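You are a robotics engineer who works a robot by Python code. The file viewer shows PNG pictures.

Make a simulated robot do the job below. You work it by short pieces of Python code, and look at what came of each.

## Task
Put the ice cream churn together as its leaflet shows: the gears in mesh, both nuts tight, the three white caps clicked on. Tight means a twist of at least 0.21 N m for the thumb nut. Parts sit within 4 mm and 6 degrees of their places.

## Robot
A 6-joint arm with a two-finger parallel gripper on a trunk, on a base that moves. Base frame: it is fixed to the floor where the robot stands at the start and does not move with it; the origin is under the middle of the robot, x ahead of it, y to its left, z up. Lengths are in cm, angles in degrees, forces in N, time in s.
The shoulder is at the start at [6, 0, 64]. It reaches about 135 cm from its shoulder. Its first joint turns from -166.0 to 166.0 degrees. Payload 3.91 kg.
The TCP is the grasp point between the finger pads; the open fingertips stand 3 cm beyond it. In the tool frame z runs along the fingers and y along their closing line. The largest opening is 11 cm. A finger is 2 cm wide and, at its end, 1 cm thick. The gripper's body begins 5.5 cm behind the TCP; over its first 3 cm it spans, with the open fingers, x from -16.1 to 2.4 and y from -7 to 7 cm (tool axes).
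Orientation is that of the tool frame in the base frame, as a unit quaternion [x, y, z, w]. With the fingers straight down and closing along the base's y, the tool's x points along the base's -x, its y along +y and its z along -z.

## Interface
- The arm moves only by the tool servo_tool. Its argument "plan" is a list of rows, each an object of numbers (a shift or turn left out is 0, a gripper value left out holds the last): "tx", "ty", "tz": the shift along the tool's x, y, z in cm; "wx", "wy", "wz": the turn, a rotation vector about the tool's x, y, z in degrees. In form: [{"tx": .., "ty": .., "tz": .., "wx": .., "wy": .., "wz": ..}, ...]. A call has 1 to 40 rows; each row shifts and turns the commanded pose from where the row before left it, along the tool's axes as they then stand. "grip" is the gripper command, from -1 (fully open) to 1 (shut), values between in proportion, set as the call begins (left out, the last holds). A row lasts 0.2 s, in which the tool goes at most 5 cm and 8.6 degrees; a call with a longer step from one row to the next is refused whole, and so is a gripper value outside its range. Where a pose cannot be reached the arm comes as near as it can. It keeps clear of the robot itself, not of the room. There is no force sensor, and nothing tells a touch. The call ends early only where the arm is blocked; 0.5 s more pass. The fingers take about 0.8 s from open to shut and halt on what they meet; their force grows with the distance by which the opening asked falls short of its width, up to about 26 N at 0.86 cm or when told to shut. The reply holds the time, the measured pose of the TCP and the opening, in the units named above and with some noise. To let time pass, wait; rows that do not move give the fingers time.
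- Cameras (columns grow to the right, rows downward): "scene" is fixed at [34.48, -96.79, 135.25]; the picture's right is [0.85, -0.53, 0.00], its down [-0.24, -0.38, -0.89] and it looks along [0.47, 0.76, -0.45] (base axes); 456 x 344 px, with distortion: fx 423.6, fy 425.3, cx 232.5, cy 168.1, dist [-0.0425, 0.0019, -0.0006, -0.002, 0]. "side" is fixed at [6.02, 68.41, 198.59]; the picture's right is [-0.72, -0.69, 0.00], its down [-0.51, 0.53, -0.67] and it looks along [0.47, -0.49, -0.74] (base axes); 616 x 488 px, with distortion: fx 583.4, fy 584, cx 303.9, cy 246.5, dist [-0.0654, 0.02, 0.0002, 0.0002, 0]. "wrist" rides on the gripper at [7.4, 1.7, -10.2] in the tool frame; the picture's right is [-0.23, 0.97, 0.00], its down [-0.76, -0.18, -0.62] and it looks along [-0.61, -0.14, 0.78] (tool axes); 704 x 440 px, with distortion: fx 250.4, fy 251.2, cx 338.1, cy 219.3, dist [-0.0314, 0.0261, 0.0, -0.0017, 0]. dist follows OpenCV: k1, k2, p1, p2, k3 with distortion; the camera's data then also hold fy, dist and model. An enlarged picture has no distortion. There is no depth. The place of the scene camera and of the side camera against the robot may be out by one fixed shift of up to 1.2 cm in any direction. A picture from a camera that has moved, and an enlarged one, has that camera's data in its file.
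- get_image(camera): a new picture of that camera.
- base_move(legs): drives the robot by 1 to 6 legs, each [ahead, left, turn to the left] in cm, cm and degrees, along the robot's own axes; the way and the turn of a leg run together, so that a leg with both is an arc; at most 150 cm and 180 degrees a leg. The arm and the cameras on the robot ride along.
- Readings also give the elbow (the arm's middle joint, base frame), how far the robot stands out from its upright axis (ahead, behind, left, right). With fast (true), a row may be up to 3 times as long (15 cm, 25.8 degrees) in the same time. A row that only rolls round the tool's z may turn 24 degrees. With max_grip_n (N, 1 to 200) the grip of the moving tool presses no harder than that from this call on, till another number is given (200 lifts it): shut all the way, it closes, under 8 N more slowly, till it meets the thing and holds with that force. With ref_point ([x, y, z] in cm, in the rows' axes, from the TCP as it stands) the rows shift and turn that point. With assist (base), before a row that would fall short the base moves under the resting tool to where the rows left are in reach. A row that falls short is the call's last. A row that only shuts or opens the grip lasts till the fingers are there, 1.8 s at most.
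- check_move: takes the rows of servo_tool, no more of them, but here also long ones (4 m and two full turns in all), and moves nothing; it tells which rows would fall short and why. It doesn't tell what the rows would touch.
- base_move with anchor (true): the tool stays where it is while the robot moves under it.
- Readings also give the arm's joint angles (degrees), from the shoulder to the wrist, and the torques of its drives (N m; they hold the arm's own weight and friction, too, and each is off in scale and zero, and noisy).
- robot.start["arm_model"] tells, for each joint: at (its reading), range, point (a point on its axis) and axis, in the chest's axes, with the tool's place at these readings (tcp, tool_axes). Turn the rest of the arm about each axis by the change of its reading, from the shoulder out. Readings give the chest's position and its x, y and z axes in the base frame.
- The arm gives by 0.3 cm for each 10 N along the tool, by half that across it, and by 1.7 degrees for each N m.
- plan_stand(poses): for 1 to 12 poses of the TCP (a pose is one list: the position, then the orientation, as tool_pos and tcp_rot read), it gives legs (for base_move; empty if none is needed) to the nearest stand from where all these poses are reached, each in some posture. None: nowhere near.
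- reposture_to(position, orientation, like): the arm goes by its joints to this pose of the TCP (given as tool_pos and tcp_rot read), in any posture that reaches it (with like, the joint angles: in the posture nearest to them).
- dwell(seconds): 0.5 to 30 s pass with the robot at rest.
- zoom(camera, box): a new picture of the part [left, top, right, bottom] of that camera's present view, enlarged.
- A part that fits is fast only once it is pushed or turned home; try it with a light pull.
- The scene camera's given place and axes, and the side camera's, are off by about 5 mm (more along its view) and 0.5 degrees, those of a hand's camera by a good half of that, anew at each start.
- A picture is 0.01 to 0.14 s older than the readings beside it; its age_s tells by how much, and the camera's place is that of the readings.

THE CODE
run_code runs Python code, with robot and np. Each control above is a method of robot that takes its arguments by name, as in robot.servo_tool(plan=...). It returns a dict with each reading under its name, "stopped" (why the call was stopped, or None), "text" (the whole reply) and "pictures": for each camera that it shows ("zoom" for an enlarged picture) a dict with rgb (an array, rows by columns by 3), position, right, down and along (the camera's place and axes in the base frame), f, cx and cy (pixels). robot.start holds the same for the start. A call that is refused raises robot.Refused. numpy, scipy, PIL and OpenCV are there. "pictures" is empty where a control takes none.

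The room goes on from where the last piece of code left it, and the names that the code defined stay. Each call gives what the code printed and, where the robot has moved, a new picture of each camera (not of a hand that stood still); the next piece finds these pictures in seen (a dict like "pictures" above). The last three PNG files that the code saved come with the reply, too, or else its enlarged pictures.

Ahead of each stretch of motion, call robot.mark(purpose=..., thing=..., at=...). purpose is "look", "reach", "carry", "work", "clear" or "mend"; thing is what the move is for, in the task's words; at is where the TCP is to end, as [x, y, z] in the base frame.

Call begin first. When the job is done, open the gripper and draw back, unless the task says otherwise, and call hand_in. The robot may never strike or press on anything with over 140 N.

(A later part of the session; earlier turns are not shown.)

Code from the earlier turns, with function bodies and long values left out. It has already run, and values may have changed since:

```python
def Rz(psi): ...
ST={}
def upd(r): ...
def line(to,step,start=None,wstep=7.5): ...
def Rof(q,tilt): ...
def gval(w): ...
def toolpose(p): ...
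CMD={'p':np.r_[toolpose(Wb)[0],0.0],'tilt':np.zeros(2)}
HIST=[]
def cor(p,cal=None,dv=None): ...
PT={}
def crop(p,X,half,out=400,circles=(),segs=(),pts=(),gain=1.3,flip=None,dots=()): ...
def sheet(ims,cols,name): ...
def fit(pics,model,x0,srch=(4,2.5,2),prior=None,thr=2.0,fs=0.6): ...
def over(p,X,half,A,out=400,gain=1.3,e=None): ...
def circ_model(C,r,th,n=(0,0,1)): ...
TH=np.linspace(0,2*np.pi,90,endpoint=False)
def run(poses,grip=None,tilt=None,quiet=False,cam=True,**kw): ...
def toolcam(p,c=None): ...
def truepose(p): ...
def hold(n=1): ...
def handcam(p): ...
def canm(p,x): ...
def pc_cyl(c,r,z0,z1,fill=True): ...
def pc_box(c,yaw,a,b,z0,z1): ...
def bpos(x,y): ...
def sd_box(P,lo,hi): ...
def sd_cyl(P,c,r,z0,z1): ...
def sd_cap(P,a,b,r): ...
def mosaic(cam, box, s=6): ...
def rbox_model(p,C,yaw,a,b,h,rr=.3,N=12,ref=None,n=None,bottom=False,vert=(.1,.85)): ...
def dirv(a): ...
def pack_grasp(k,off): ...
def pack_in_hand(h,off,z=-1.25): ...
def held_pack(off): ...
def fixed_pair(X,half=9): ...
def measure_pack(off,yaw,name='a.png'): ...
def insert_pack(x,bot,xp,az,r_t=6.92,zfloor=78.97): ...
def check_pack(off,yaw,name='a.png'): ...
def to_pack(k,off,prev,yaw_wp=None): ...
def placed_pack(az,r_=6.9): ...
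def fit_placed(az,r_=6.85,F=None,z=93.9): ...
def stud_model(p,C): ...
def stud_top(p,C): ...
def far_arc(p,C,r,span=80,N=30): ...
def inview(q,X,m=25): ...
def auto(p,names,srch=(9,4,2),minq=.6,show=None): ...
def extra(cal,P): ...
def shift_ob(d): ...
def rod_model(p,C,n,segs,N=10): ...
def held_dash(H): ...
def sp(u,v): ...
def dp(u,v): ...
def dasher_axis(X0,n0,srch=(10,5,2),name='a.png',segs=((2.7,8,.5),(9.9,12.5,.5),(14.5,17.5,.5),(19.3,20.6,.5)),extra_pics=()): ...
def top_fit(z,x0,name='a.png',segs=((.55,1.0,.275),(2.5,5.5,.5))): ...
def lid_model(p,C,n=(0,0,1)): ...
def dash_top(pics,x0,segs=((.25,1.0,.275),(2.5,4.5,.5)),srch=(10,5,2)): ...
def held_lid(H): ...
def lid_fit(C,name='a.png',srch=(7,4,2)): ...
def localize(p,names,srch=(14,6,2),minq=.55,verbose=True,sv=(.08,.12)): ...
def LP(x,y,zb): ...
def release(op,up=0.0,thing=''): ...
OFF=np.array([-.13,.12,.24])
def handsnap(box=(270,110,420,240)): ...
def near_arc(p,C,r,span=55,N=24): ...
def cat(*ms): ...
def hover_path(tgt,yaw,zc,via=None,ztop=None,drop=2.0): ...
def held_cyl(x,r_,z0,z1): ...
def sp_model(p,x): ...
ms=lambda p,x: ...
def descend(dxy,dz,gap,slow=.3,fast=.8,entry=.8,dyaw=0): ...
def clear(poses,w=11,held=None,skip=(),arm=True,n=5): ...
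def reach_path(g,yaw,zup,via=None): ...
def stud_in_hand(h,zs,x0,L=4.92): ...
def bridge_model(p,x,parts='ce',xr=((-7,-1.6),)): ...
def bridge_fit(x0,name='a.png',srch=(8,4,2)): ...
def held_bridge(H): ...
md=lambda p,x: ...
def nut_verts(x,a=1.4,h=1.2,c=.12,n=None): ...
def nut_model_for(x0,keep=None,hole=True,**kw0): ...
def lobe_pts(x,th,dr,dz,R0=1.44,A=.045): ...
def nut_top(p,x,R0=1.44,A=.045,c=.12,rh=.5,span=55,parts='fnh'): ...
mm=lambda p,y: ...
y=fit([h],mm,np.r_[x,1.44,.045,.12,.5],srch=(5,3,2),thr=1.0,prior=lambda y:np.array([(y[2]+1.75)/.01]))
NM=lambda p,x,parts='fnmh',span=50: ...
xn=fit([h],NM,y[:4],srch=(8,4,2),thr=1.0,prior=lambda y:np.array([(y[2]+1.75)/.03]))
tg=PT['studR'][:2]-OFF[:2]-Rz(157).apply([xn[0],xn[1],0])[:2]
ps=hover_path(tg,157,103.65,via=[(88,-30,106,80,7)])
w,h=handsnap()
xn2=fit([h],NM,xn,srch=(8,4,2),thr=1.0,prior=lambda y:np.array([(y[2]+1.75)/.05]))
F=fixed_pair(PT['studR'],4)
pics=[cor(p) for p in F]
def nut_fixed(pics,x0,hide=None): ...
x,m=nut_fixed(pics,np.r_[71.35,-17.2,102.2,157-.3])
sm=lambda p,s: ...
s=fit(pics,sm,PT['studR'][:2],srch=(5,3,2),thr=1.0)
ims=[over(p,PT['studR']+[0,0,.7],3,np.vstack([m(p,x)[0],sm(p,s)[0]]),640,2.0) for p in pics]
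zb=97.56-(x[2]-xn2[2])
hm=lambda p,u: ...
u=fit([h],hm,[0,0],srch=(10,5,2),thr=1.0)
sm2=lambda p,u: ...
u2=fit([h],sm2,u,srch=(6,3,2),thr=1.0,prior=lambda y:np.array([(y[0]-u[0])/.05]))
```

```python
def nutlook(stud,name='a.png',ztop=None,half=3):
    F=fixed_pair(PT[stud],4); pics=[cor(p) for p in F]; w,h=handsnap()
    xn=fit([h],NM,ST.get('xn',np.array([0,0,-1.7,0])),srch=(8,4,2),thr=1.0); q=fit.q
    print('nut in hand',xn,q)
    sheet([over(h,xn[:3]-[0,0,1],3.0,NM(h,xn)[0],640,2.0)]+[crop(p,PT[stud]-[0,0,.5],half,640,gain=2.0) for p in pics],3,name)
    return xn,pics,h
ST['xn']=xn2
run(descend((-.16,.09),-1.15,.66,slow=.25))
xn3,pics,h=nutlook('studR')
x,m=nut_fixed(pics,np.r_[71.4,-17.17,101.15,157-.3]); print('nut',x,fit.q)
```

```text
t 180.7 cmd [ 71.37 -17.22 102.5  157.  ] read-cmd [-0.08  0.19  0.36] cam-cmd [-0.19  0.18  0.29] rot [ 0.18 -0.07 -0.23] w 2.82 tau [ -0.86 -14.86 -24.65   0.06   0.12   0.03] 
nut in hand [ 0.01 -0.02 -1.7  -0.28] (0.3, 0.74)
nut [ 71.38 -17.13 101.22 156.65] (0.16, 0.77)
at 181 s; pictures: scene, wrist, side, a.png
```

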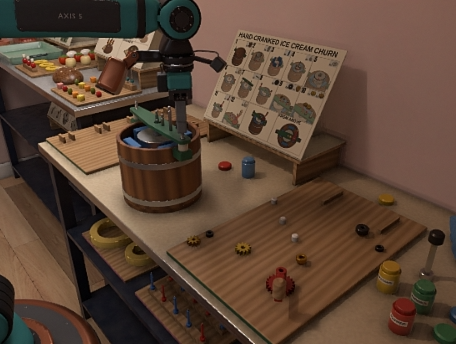

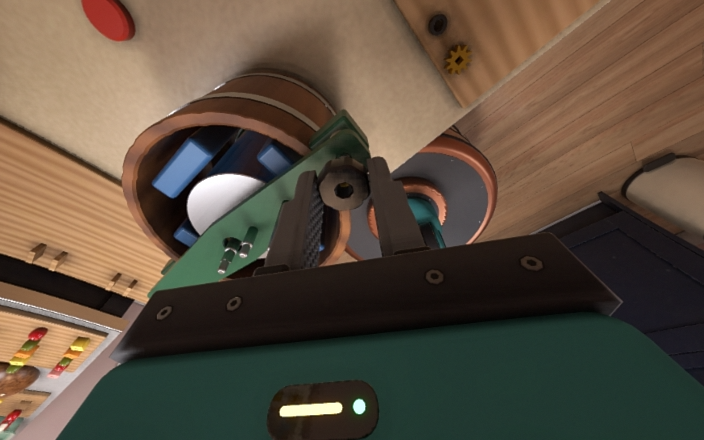

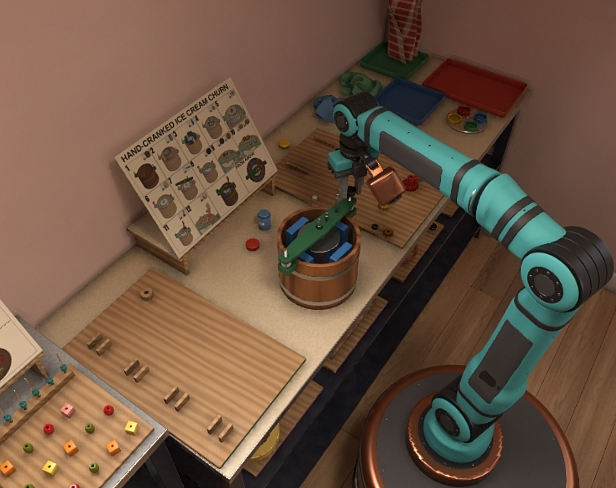

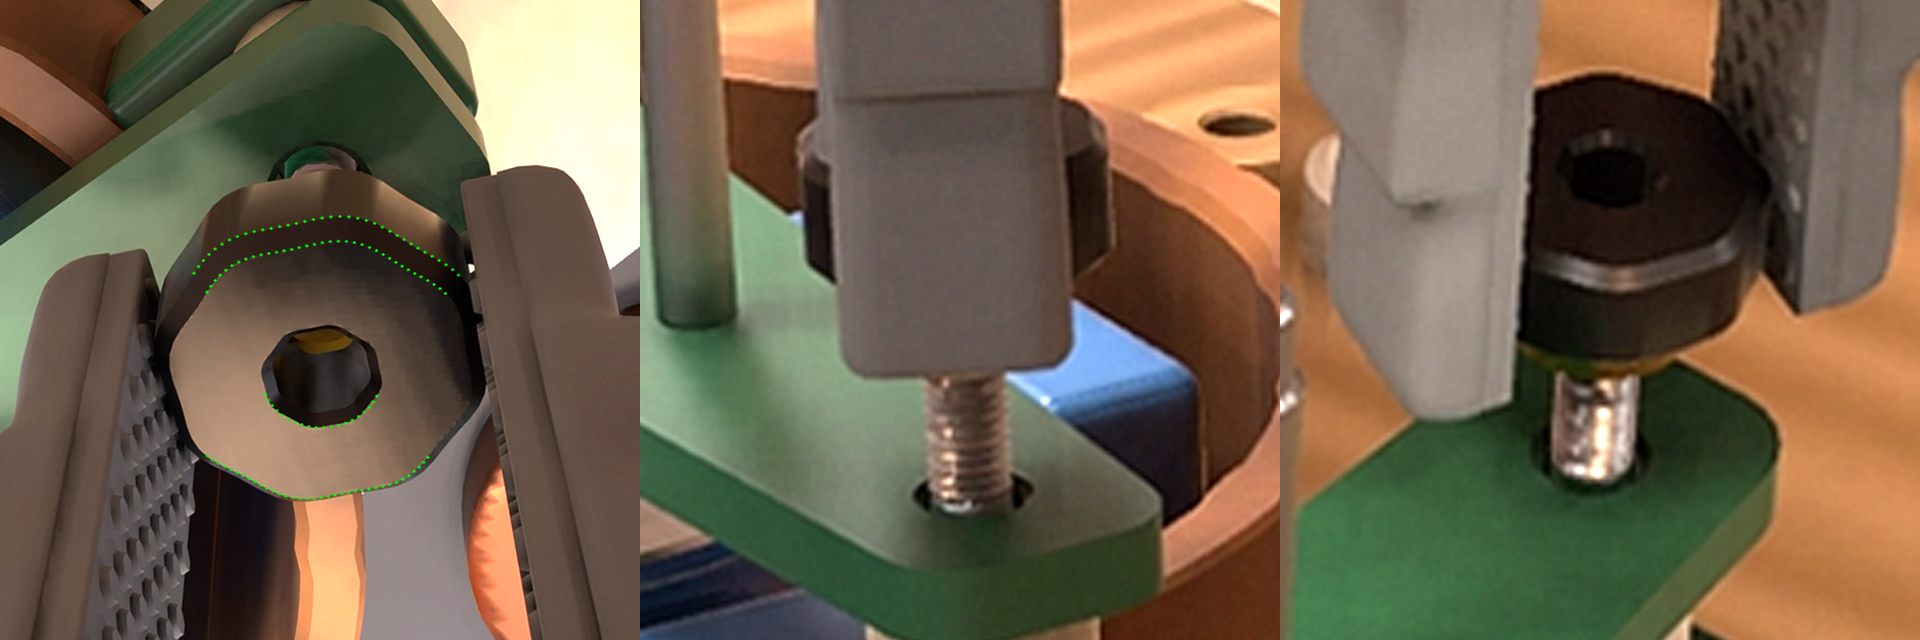

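```python
def nutz(pics,x0):
    x,m=nut_fixed(pics,x0); print('nut',x,fit.q,'gap to bridge %.2f'%(x[2]-1.82-97.56)); return x
c=CMD['p'].copy(); run(line(c+[0,-.02,-.6,0],.2))
xn3,pics,h=nutlook('studR'); x=nutz(pics,np.r_[71.4,-17.17,100.65,156.7])
if x[2]<100.72:
    c=CMD['p'].copy(); run(line(c+[0,0,-.55,0],.2))
    xn3,pics,h=nutlook('studR'); x=nutz(pics,np.r_[71.4,-17.17,x[2]-.45,156.7])
```

```text
t 181.9 cmd [ 71.37 -17.24 101.9  157.  ] read-cmd [-0.17  0.13  0.33] cam-cmd [-0.2   0.21  0.36] rot [ 0.17 -0.01 -0.19] w 2.82 tau [  0.19 -14.64 -24.07   0.22  -0.01  -0.05] 
nut in hand [ 0.01 -0.02 -1.71 -0.4 ] (0.29, 0.8)
nut [ 71.42 -17.11 100.61 156.66] (0.17, 0.82) gap to bridge 1.23
t 182.7 cmd [ 71.37 -17.24 101.35 157.  ] read-cmd [-0.23  0.12  0.42] cam-cmd [-0.27  0.31  0.31] rot [ 0.11 -0.06 -0.11] w 2.82 tau [ -1.17 -14.3  -24.99   0.28  -0.09   0.03] 
nut in hand [ 0.01 -0.02 -1.7  -0.47] (0.29, 0.78)
nut [ 71.46 -17.17 100.05 156.66] (0.14, 0.84) gap to bridge 0.67
at 183 s; pictures: scene, wrist, side, a.png
```

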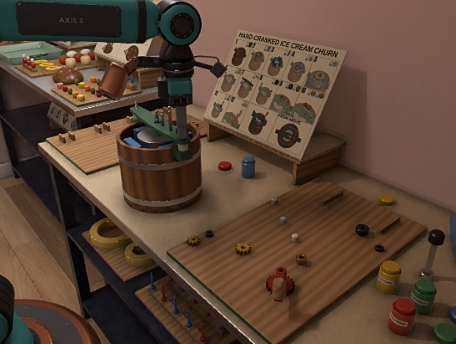

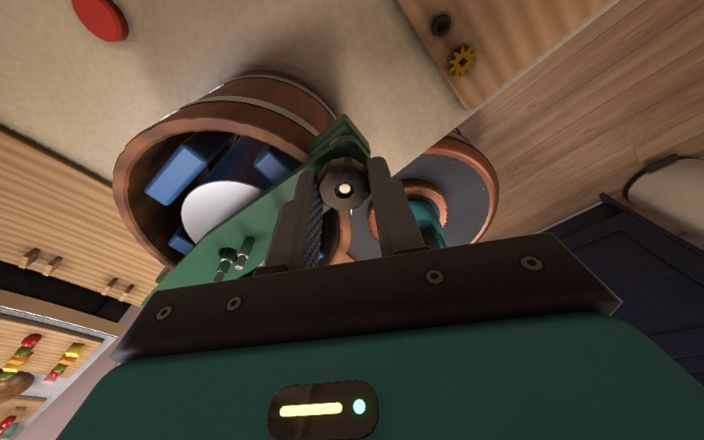

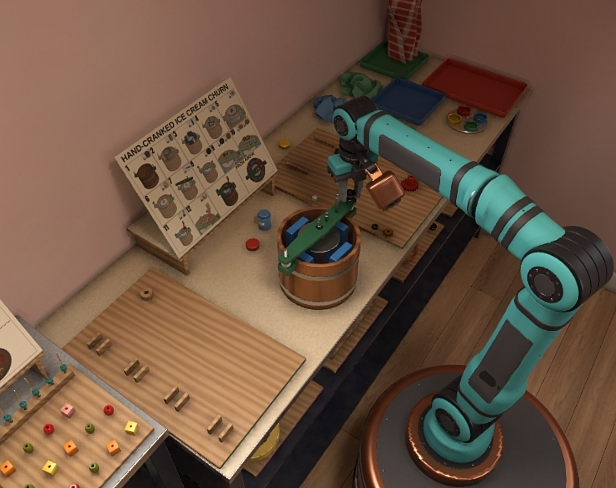

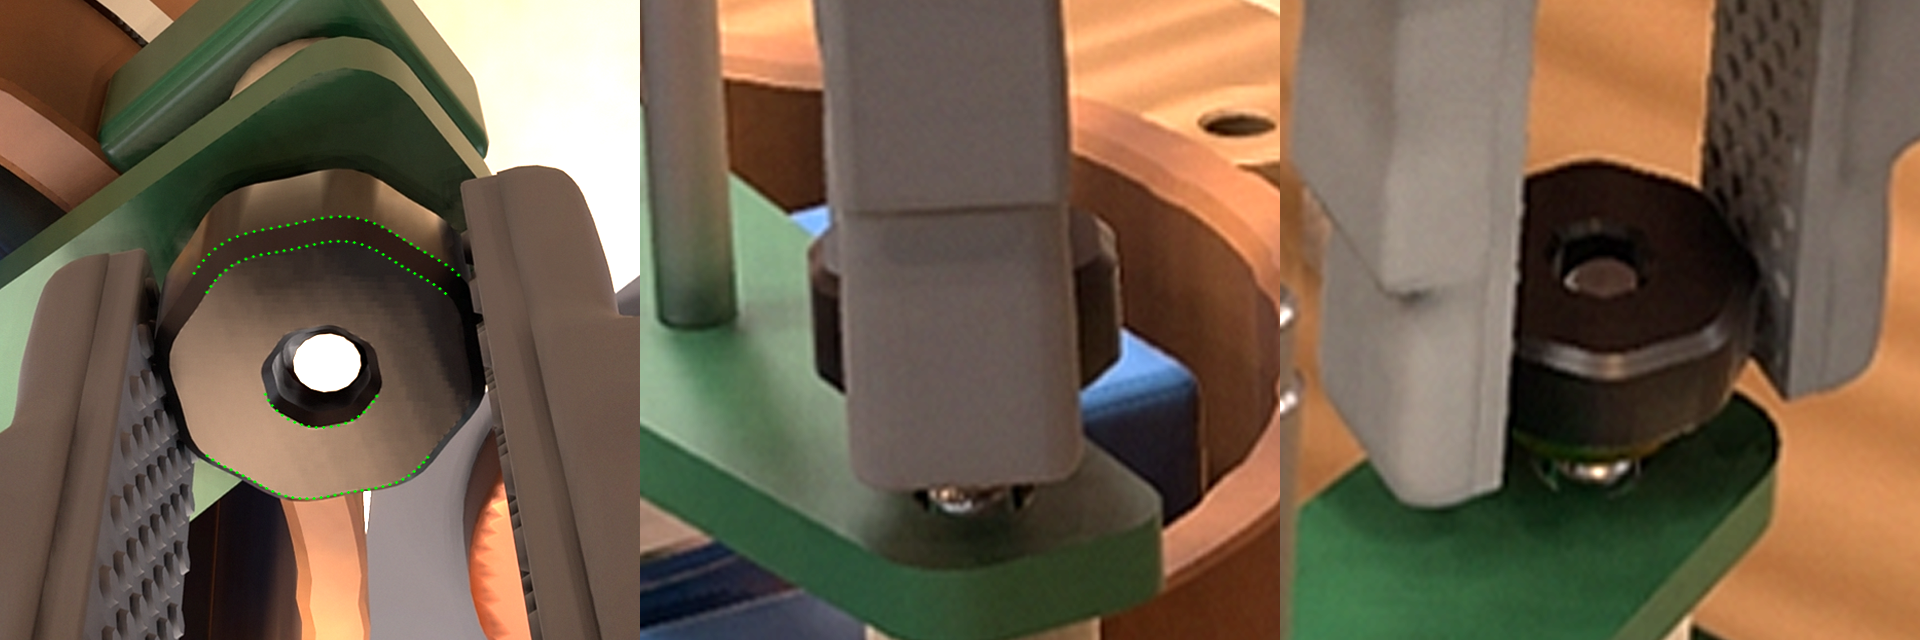

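```python
def stud_tip(h,xn,zs):
    u=fit([h],lambda p,u:circ_model(np.r_[u,zs],.3,TH[::3]),xn[:2],srch=(10,5,2),thr=2); print('stud tip in hand',u,fit.q,'rel nut',u-xn[:2]); return u
u=stud_tip(h,xn3,xn3[2]-(x[2]-99.8))
c=CMD['p'].copy(); run(line(c+[-.03,-.02,-.56,0],.15))
xn3,pics,h=nutlook('studR'); x=nutz(pics,np.r_[71.4,-17.17,99.6,156.7]); u=stud_tip(h,xn3,xn3[2]-(x[2]-99.8))
```

```text
stud tip in hand [0.03 0.03] (0.15, 0.97) rel nut [0.02 0.05]
t 183.7 cmd [ 71.34 -17.26 100.79 157.  ] read-cmd [-0.14  0.23  0.67] cam-cmd [-0.29  0.16  0.77] rot [ 0.1   0.01 -0.09] w 2.82 tau [ -1.09  -9.83 -18.8    0.15   0.27   0.01] 
nut in hand [ 0.01 -0.02 -1.71 -0.46] (0.19, 0.77)
nut [ 71.58 -16.84  99.8  156.64] (0.42, 0.45) gap to bridge 0.42
stud tip in hand [-0.02 -0.02] (0.12, 0.87) rel nut [-0.02  0.  ]
at 184 s; pictures: scene, wrist, side, a.png
```

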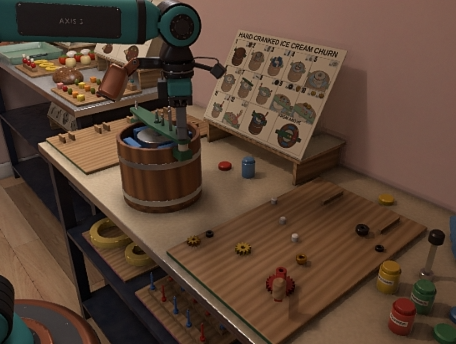

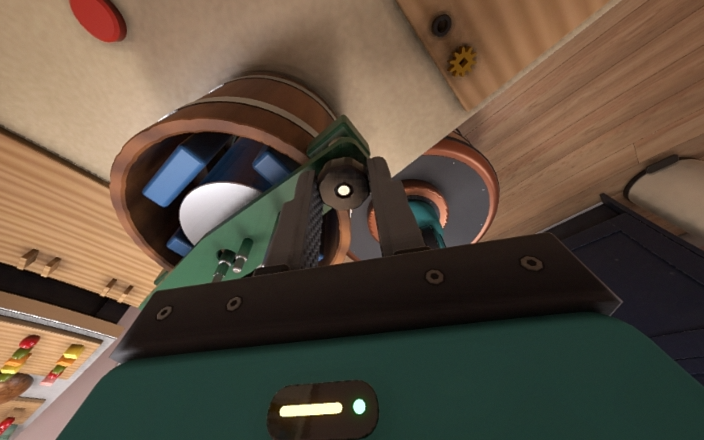

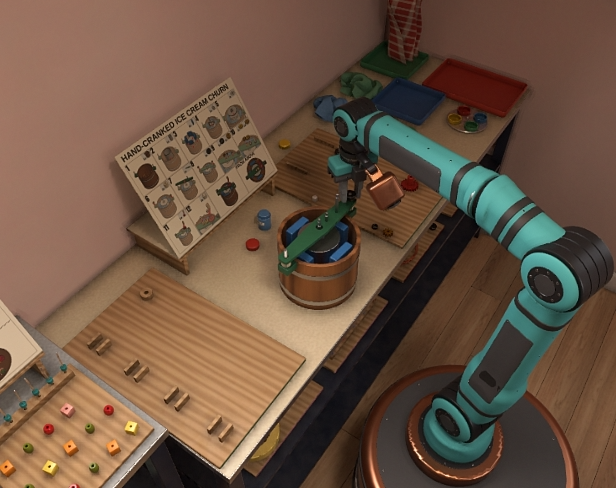

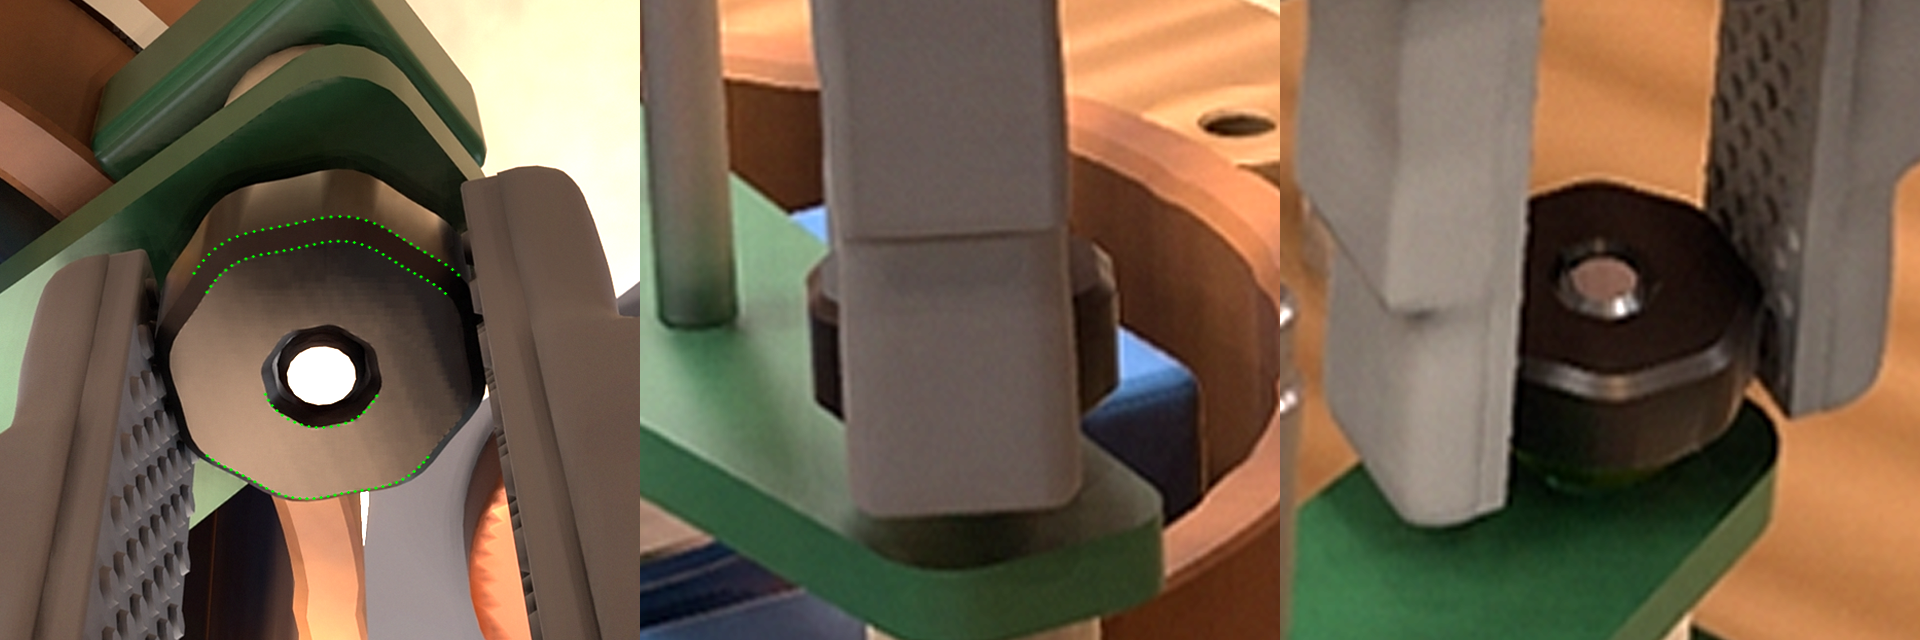

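```python
def roll(d,step=18.,ease=True):
    c=CMD['p'].copy(); n=int(np.ceil(abs(d)/step))+(1 if ease and abs(d)>step else 0)
    wgt=np.ones(n)
    if ease and n>2: wgt[0]=wgt[-1]=.5
    s=np.cumsum(wgt)/wgt.sum(); return [c+[0,0,0,d*t] for t in s]
def tip_height(h,xn):
    z=fit([h],lambda p,u:circ_model(np.r_[xn[0],u[1],u[0]],u[2],TH[::3]),[xn[2]+ST.get('tip',0),xn[1],.3],srch=(10,5,2),thr=2); ST['tip']=z[0]-xn[2]
    print('stud tip above nut top %.3f, dy %.3f r %.3f'%(z[0]-xn[2],z[1]-xn[1],z[2]),fit.q); return z[0]-xn[2]
ST['tip']=0; t0=tip_height(h,xn3)
robot.mark(purpose='work',thing='thumb nut',at=[71.4,-17.17,101.1])
run(roll(-120))
xn3,pics,h=nutlook('studR'); t1=tip_height(h,xn3)
```

```text
stud tip above nut top -0.029, dy -0.001 r 0.300 (0.11, 0.9)
t 185.9 cmd [ 71.34 -17.26 100.79  37.  ] read-cmd [0.15 0.1  0.73] cam-cmd [0.14 0.26 0.62] rot [ 0.04 -0.17 -0.23] w 2.82 tau [ -0.13 -14.72 -18.32   0.06   1.46   0.05] 
nut in hand [ 0.02 -0.03 -1.72 -0.42] (0.18, 0.87)
stud tip above nut top 0.021, dy -0.002 r 0.299 (0.09, 0.97)
at 186 s; pictures: scene, wrist, side, a.png
```

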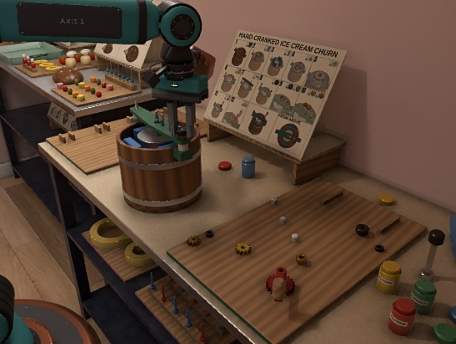

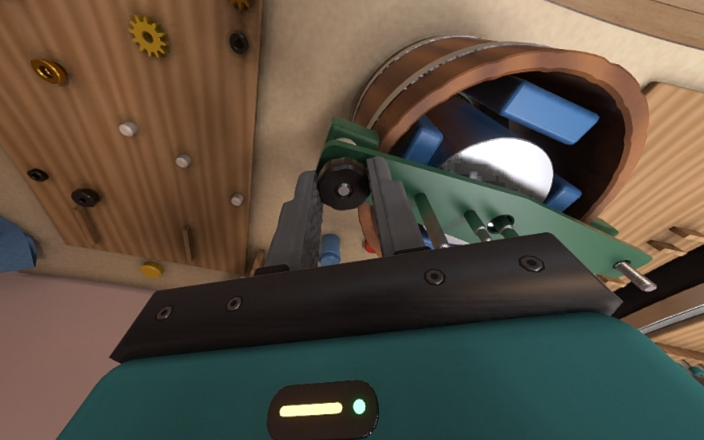

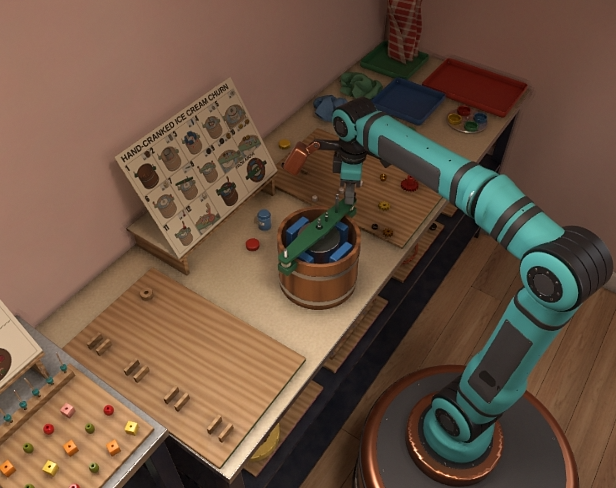

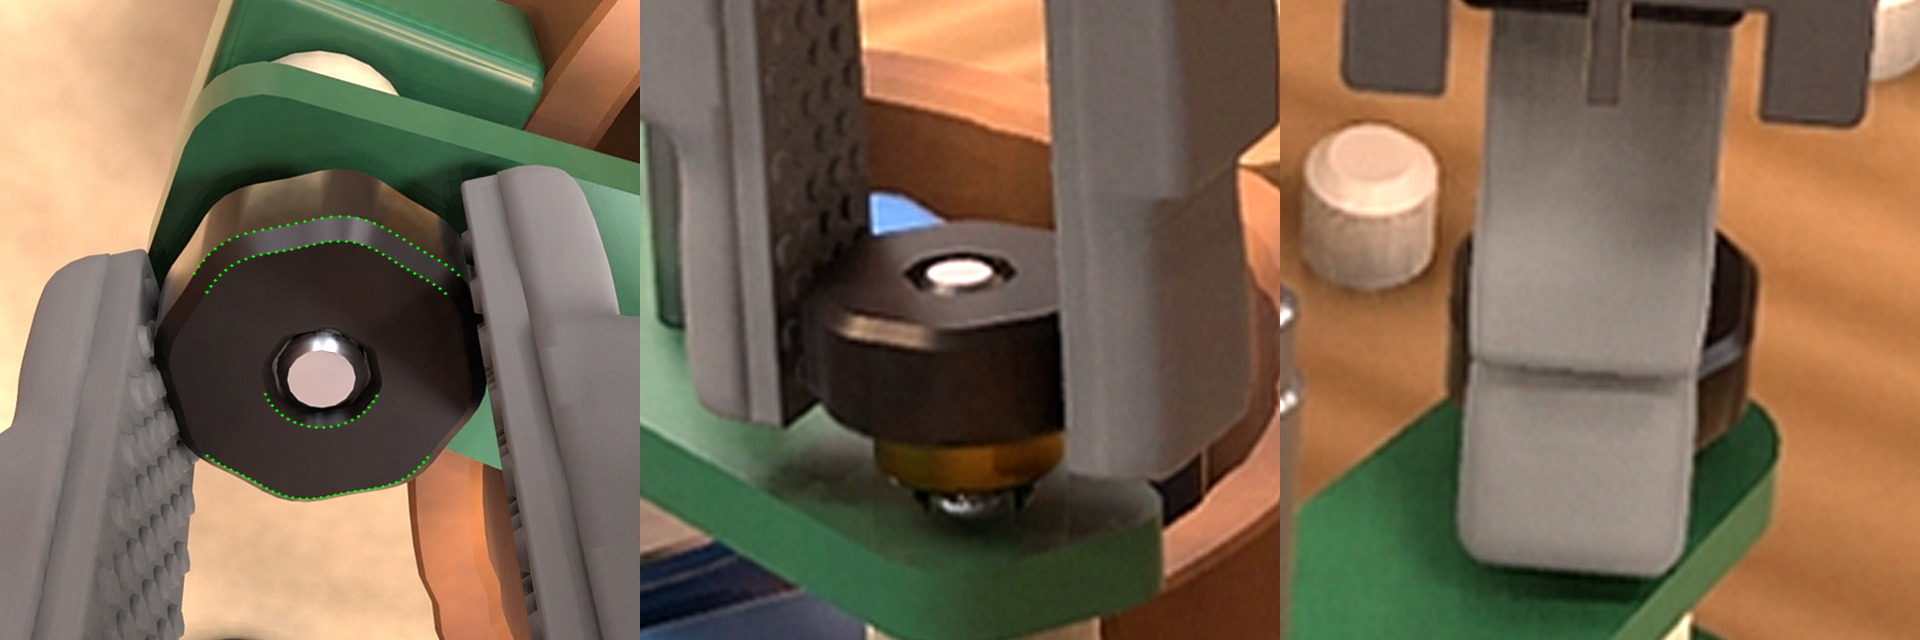

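```python
sc=pics[0]
cm_=lambda p,x:cat(near_arc(p,np.r_[x[:2],x[2]],x[3],60,30),rod_model(p,np.r_[x[:2],x[2]+.6],[0,0],[(.2,.5,x[3])],6))
x=fit([sc],lambda p,y:cm_(p,np.r_[71.39,-17.17,y]),[97.95,.9],srch=(6,3,2),thr=1.0); print('collar bottom, r',x,fit.q)
xt=fit([sc],lambda p,y:nut_top(p,np.r_[71.39,-17.17,y[0],y[1]],1.47,.03,.15,.53,35,'fnm'),[99.78,36.6],srch=(6,3,2),thr=1.0); print('nut top',xt,fit.q)
im=over(sc,np.r_[71.39,-17.17,98.6],2.0,np.vstack([cm_(sc,np.r_[71.39,-17.17,x])[0],nut_top(sc,np.r_[71.39,-17.17,xt],1.47,.03,.15,.53,35,'fnm')[0],circ_model(np.r_[71.40,-17.19,97.56],.57,TH[::4])[0]]),900,2.6)
sheet([im,crop(sc,np.r_[71.39,-17.17,98.6],2.0,900,gain=2.6)],2,'a.png')
for e in HIST[-8:]: print(e['cmd'],e['pos']-e['cmd'][:3],e['cpos']-e['cmd'][:3],e['e'],e['tau'])
```

```text
collar bottom, r [97.96  0.91] (0.44, 0.64)
nut top [99.77 36.82] (0.1, 0.87)
[ 99.39 -38.49  82.42   8.  ] [-0.07 -0.01  0.18] [-0.12 -0.05  0.15] [ 0.27 -0.19 -0.07] [0.05, -51.28, 0.37, -24.37, 0.19, -0.24, -0.02]
[ 99.39 -38.49  82.42   8.  ] [-0.11 -0.03  0.14] [-0.16 -0.08  0.11] [ 0.38 -0.09 -0.07] [-0.92, -50.37, 0.25, -24.69, 0.13, -0.15, 0.03]
[ 71.53 -17.31 103.65 157.  ] [-0.2   0.11  0.46] [-0.3   0.12  0.14] [ 0.06 -0.04 -0.08] [0.04, -15.5, 0.21, -24.97, 0.06, 0.28, 0.02]
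[ 71.37 -17.22 102.5  157.  ] [-0.08  0.19  0.36] [-0.19  0.18  0.29] [ 0.18 -0.07 -0.23] [-0.86, -14.86, 0.03, -24.65, 0.06, 0.12, 0.03]
[ 71.37 -17.24 101.9  157.  ] [-0.17  0.13  0.33] [-0.2   0.21  0.36] [ 0.17 -0.01 -0.19] [0.19, -14.64, 0.07, -24.07, 0.22, -0.01, -0.05]
[ 71.37 -17.24 101.35 157.  ] [-0.23  0.12  0.42] [-0.27  0.31  0.31] [ 0.11 -0.06 -0.11] [-1.17, -14.3, 0.14, -24.99, 0.28, -0.09, 0.03]
[ 71.34 -17.26 100.79 157.  ] [-0.14  0.23  0.67] [-0.29  0.16  0.77] [ 0.1   0.01 -0.09] [-1.09, -9.83, 0.25, -18.8, 0.15, 0.27, 0.01]
[ 71.34 -17.26 100.79  37.  ] [0.15 0.1  0.73] [0.14 0.26 0.62] [ 0.04 -0.17 -0.23] [-0.13, -14.72, -0.01, -18.32, 0.06, 1.46, 0.05]
at 186 s; pictures: a.png
```

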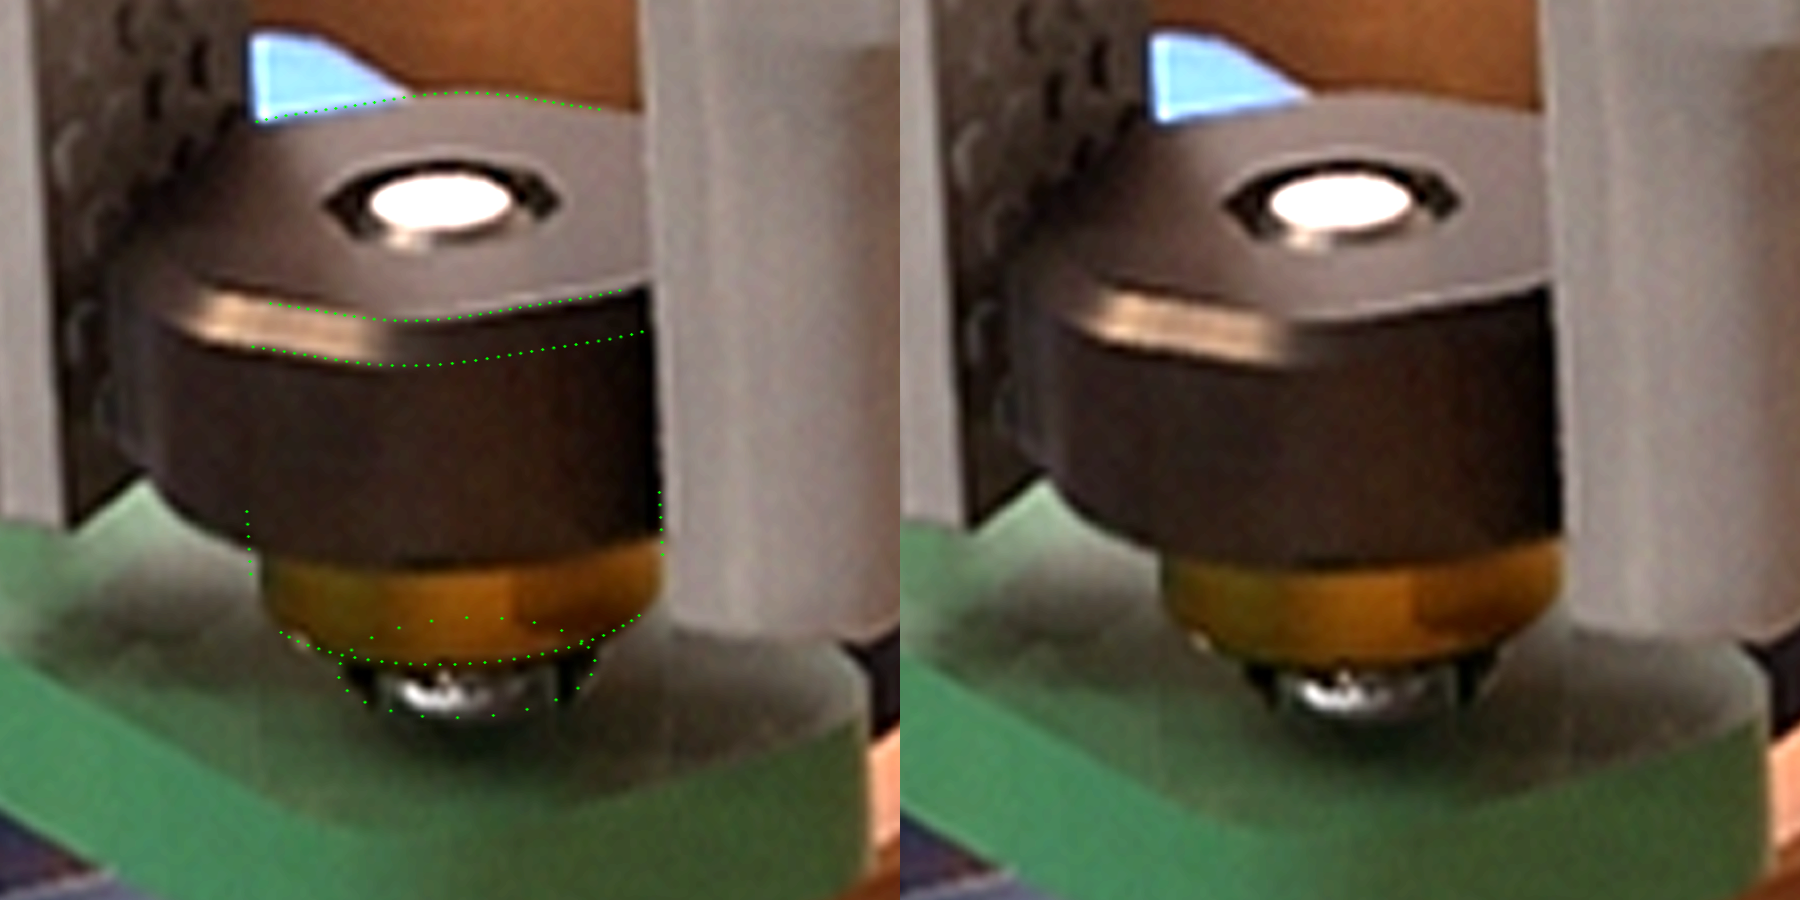

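```python
DH=np.array([-.18,0.])      # true finger centre in the commanded hand frame
def axis_cmd(): c=CMD['p']; return c[:2]+Rz(c[3]).apply([DH[0],DH[1],0])[:2]
def turn(d,axis=None,dz=0.,step=20.,lead=None,quiet=False,cam=True,ease=True,**kw):
    """roll by d about the nut's axis; axis: commanded xy of that axis; the first row also carries the small shift"""
    c=CMD['p'].copy(); a0=axis_cmd(); a1=a0 if axis is None else np.array(axis); rows=[]; done=0.
    sh=np.r_[a1-a0,dz]
    if np.linalg.norm(sh)>1e-4:
        done=np.sign(d)*min(abs(d),8.); t=Rof(c,CMD['tilt']).inv().apply(sh)
        rows.append(dict(tx=float(t[0]),ty=float(t[1]),tz=float(t[2]),wz=float(-done)))
    rest=d-done
    if abs(rest)>1e-6:
        n=int(np.ceil(abs(rest)/step-1e-6)); wgt=np.ones(n)
        if ease and n>1: wgt=np.r_[wgt,.45] if rows else np.r_[.45,wgt,.45]
        rows+=[dict(wz=float(-rest*v/wgt.sum())) for v in wgt]
    if 'grip' in kw: kw['grip']=gval(kw['grip'])
    r=robot.servo_tool(plan=rows,ref_point=[-DH[0],DH[1],0],**kw); upd(r)
    y=c[3]+d; CMD['p']=np.r_[a1-Rz(y).apply([DH[0],DH[1],0])[:2],c[2]+dz,y]
    pc=e=None
    if cam:
        w=robot.get_image(camera='wrist')['pictures']['wrist']; pc,Rc=toolpose(w); e=(Rc*Rof(CMD['p'],CMD['tilt']).inv()).as_rotvec(degrees=True)
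    HIST.append(dict(cmd=CMD['p'].copy(),tilt=CMD['tilt'].copy(),pos=ST['pos'].copy(),cpos=pc,e=e,w=ST['w'],tau=ST['tau'],t=ST['t'],R=ST['R']))
    if not quiet or r['stopped']:
        print('t %.1f'%ST['t'],'cmd',CMD['p'],'read-cmd',ST['pos']-CMD['p'][:3],'cam-cmd',None if pc is None else pc-CMD['p'][:3],'rot',e,'w',ST['w'],'q6',ST['q'][6],'tau',np.array(ST['tau'])[[0,1,3,4,5,6]],'STOPPED '+str(r['stopped']) if r['stopped'] else '')
    return r
AX=np.array([71.51,-17.33])
turn(-214,axis=AX,dz=.1)
xn3,pics,h=nutlook('studR'); t2=tip_height(h,xn3)
```

```text
t 188.9 cmd [  71.33  -17.34  100.89 -177.  ] read-cmd [-0.05  0.19  0.51] cam-cmd [-0.24  0.17  0.46] rot [ 0.1  -0.07 -0.01] w 2.82 q6 167.3 tau [  0.89 -13.02 -21.5   -0.33   0.4   -0.07] 
nut in hand [ 0.   -0.02 -1.7  -0.43] (0.15, 0.83)
stud tip above nut top 0.087, dy -0.002 r 0.300 (0.11, 0.93)
at 189 s; pictures: scene, wrist, side, a.png
```

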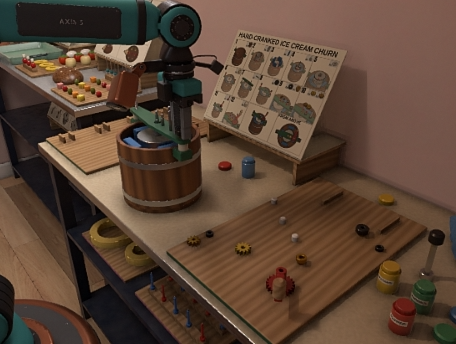

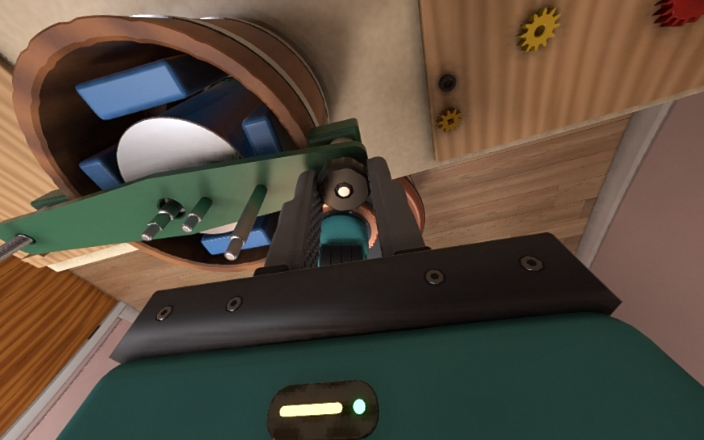

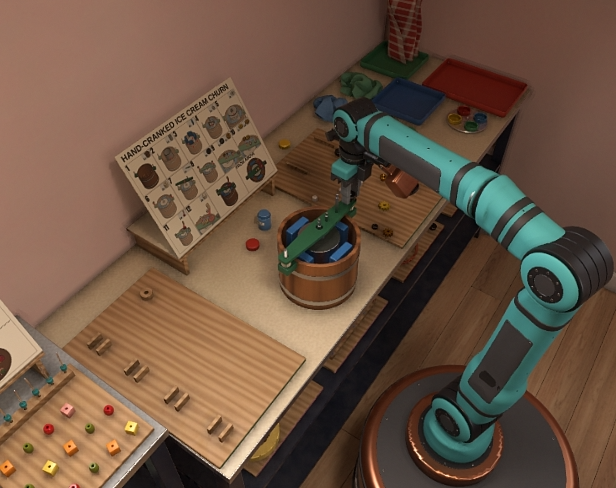

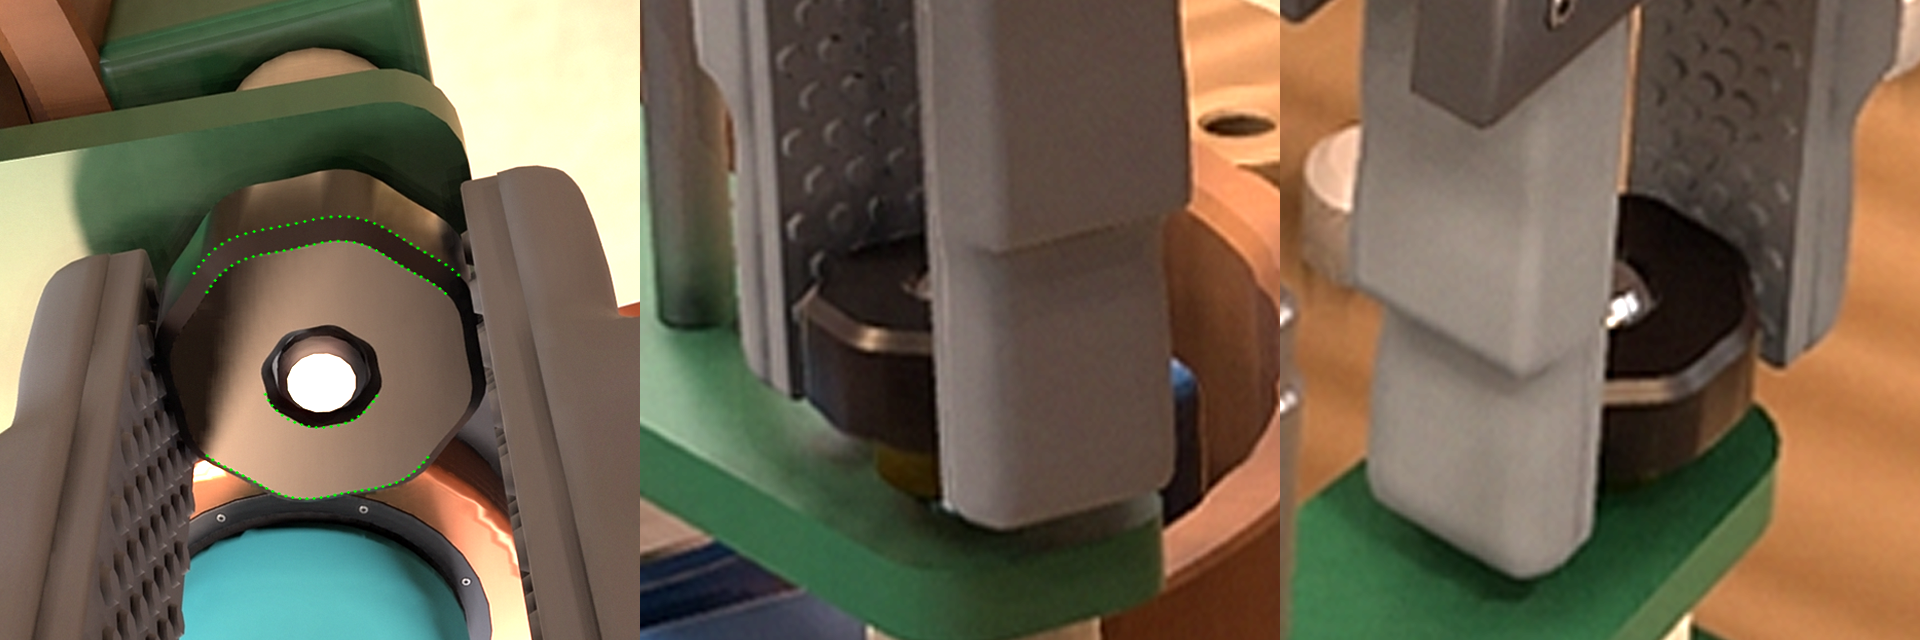

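```python
def stroke(d,grip=None,step=23.,**kw):
    """a grip row, then a roll about the nut's axis"""
    c=CMD['p'].copy(); a0=axis_cmd(); n=int(np.ceil(abs(d)/step-.9-1e-6)); wgt=np.r_[.45,np.ones(max(n,0)),.45]
    rows=([{'tz':0.0}] if grip is not None else [])+[dict(wz=float(-d*v/wgt.sum())) for v in wgt]
    if grip is not None: kw['grip']=gval(grip)
    r=robot.servo_tool(plan=rows,ref_point=[-DH[0],DH[1],0],**kw); upd(r)
    y=c[3]+d; CMD['p']=np.r_[a0-Rz(y).apply([DH[0],DH[1],0])[:2],c[2],y]
    w=robot.get_image(camera='wrist')['pictures']['wrist']; pc,Rc=toolpose(w); e=(Rc*Rof(CMD['p'],CMD['tilt']).inv()).as_rotvec(degrees=True)
    HIST.append(dict(cmd=CMD['p'].copy(),tilt=CMD['tilt'].copy(),pos=ST['pos'].copy(),cpos=pc,e=e,w=ST['w'],tau=ST['tau'],t=ST['t'],R=ST['R']))
    print('t %.1f'%ST['t'],'rows',len(rows),'cmd',CMD['p'],'read-cmd',ST['pos']-CMD['p'][:3],'cam-cmd',pc-CMD['p'][:3],'rot',e,'w',ST['w'],'q6',ST['q'][6],'tau',np.array(ST['tau'])[[0,1,3,4,5,6]],'STOPPED '+str(r['stopped']) if r['stopped'] else '')
    return r
stroke(315,grip=4.0)
ST['xn']=np.array([0,0,-1.52,0.])
xn3,pics,h=nutlook('studR'); t3=tip_height(h,xn3)
```

```text
t 192.9 rows 16 cmd [ 71.38 -17.21 100.89 138.  ] read-cmd [-0.12  0.17  0.26] cam-cmd [-0.17  0.22  0.25] rot [ 0.37 -0.16 -0.25] w 4.03 q6 -147.6 tau [ -0.51 -14.03 -24.82   0.05   0.22  -0.03] 
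nut in hand [ 0.04 -0.03 -1.47 -0.25] (0.23, 0.74)
stud tip above nut top 0.093, dy -0.000 r 0.300 (0.11, 0.93)
at 193 s; pictures: scene, wrist, side, a.png
```

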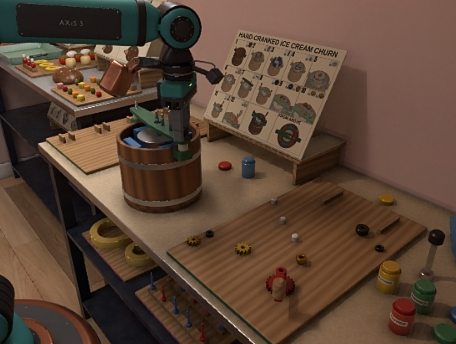

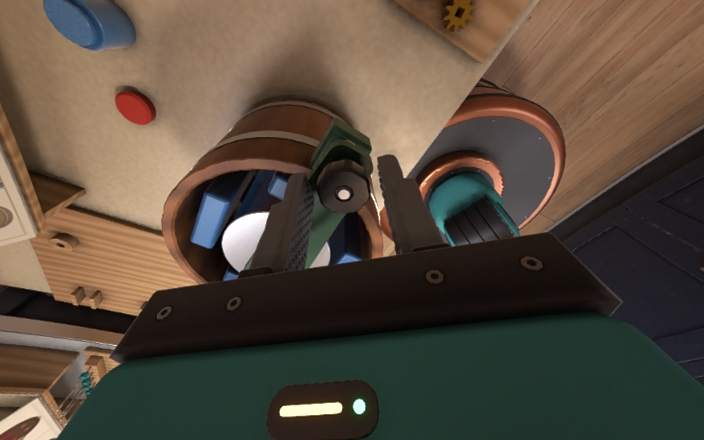

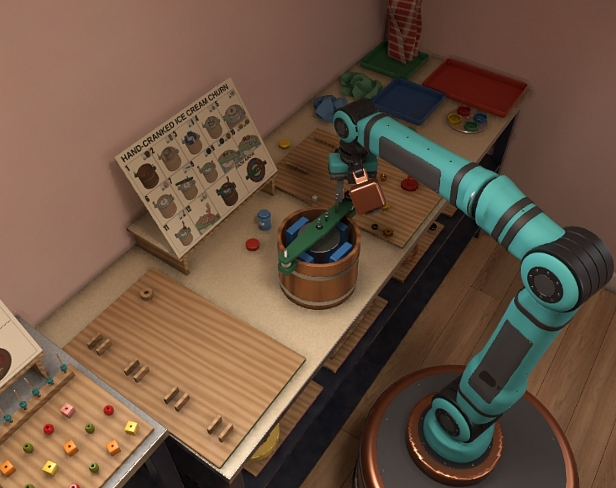

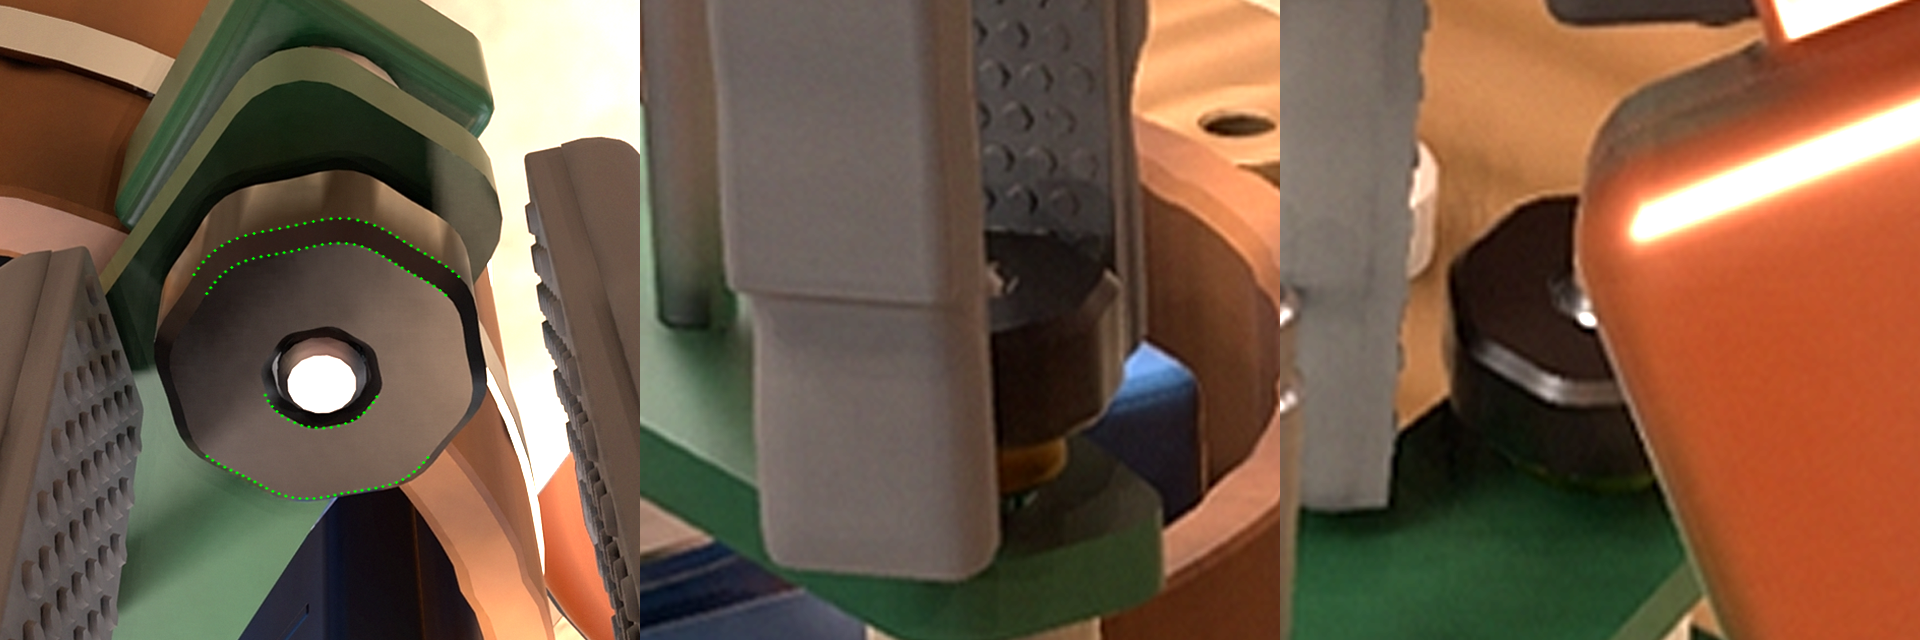

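```python
stroke(-315,grip=0,max_grip_n=12)
ST['tip']+=.11; xn3,pics,h=nutlook('studR','b.png'); t3=tip_height(h,xn3)
ok=abs(xn3[3])<3 and t3<.24 and abs(ST['tau'][6])<.2
if ok:
    stroke(315,grip=4.0)
    ST['xn']=np.array([0,0,-1.58,0.]); xn3,pics,h=nutlook('studR'); t3=tip_height(h,xn3)
    if abs(xn3[3])<4:
        stroke(-315,grip=0,max_grip_n=12)
        ST['tip']+=.11; xn3,pics,h=nutlook('studR'); t3=tip_height(h,xn3)
```

```text
t 197.3 rows 16 cmd [  71.33  -17.34  100.89 -177.  ] read-cmd [-0.11  0.23  0.16] cam-cmd [-0.27  0.2   0.19] rot [-0.01  0.23  0.11] w 2.94 q6 167.3 tau [ -0.02 -15.83 -27.67  -0.07  -0.32   0.08] 
nut in hand [-0.04 -0.02 -1.51  2.62] (0.18, 0.83)
stud tip above nut top 0.200, dy -0.001 r 0.300 (0.12, 0.97)
t 201.3 rows 16 cmd [ 71.38 -17.21 100.89 138.  ] read-cmd [-0.09  0.03  0.39] cam-cmd [-0.12  0.14  0.29] rot [ 0.47 -0.11 -0.11] w 4.02 q6 -147.7 tau [ -0.63 -14.63 -25.02   0.07   0.28   0.13] 
nut in hand [-0.08 -0.01 -1.54  2.41] (0.27, 0.63)
stud tip above nut top 0.170, dy 0.001 r 0.296 (0.11, 0.93)
t 206.4 rows 16 cmd [  71.33  -17.34  100.89 -177.  ] read-cmd [-0.23  0.1   0.22] cam-cmd [-0.24  0.16  0.13] rot [-0.07  0.09 -0.18] w 2.87 q6 167.5 tau [  0.97 -17.8  -27.31  -0.02   0.02  -0.05] 
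nut in hand [-0.03 -0.02 -1.64  2.39] (0.17, 0.82)
stud tip above nut top 0.308, dy -0.001 r 0.300 (0.12, 0.93)
at 206 s; pictures: scene, wrist, side, b.png, a.png
```

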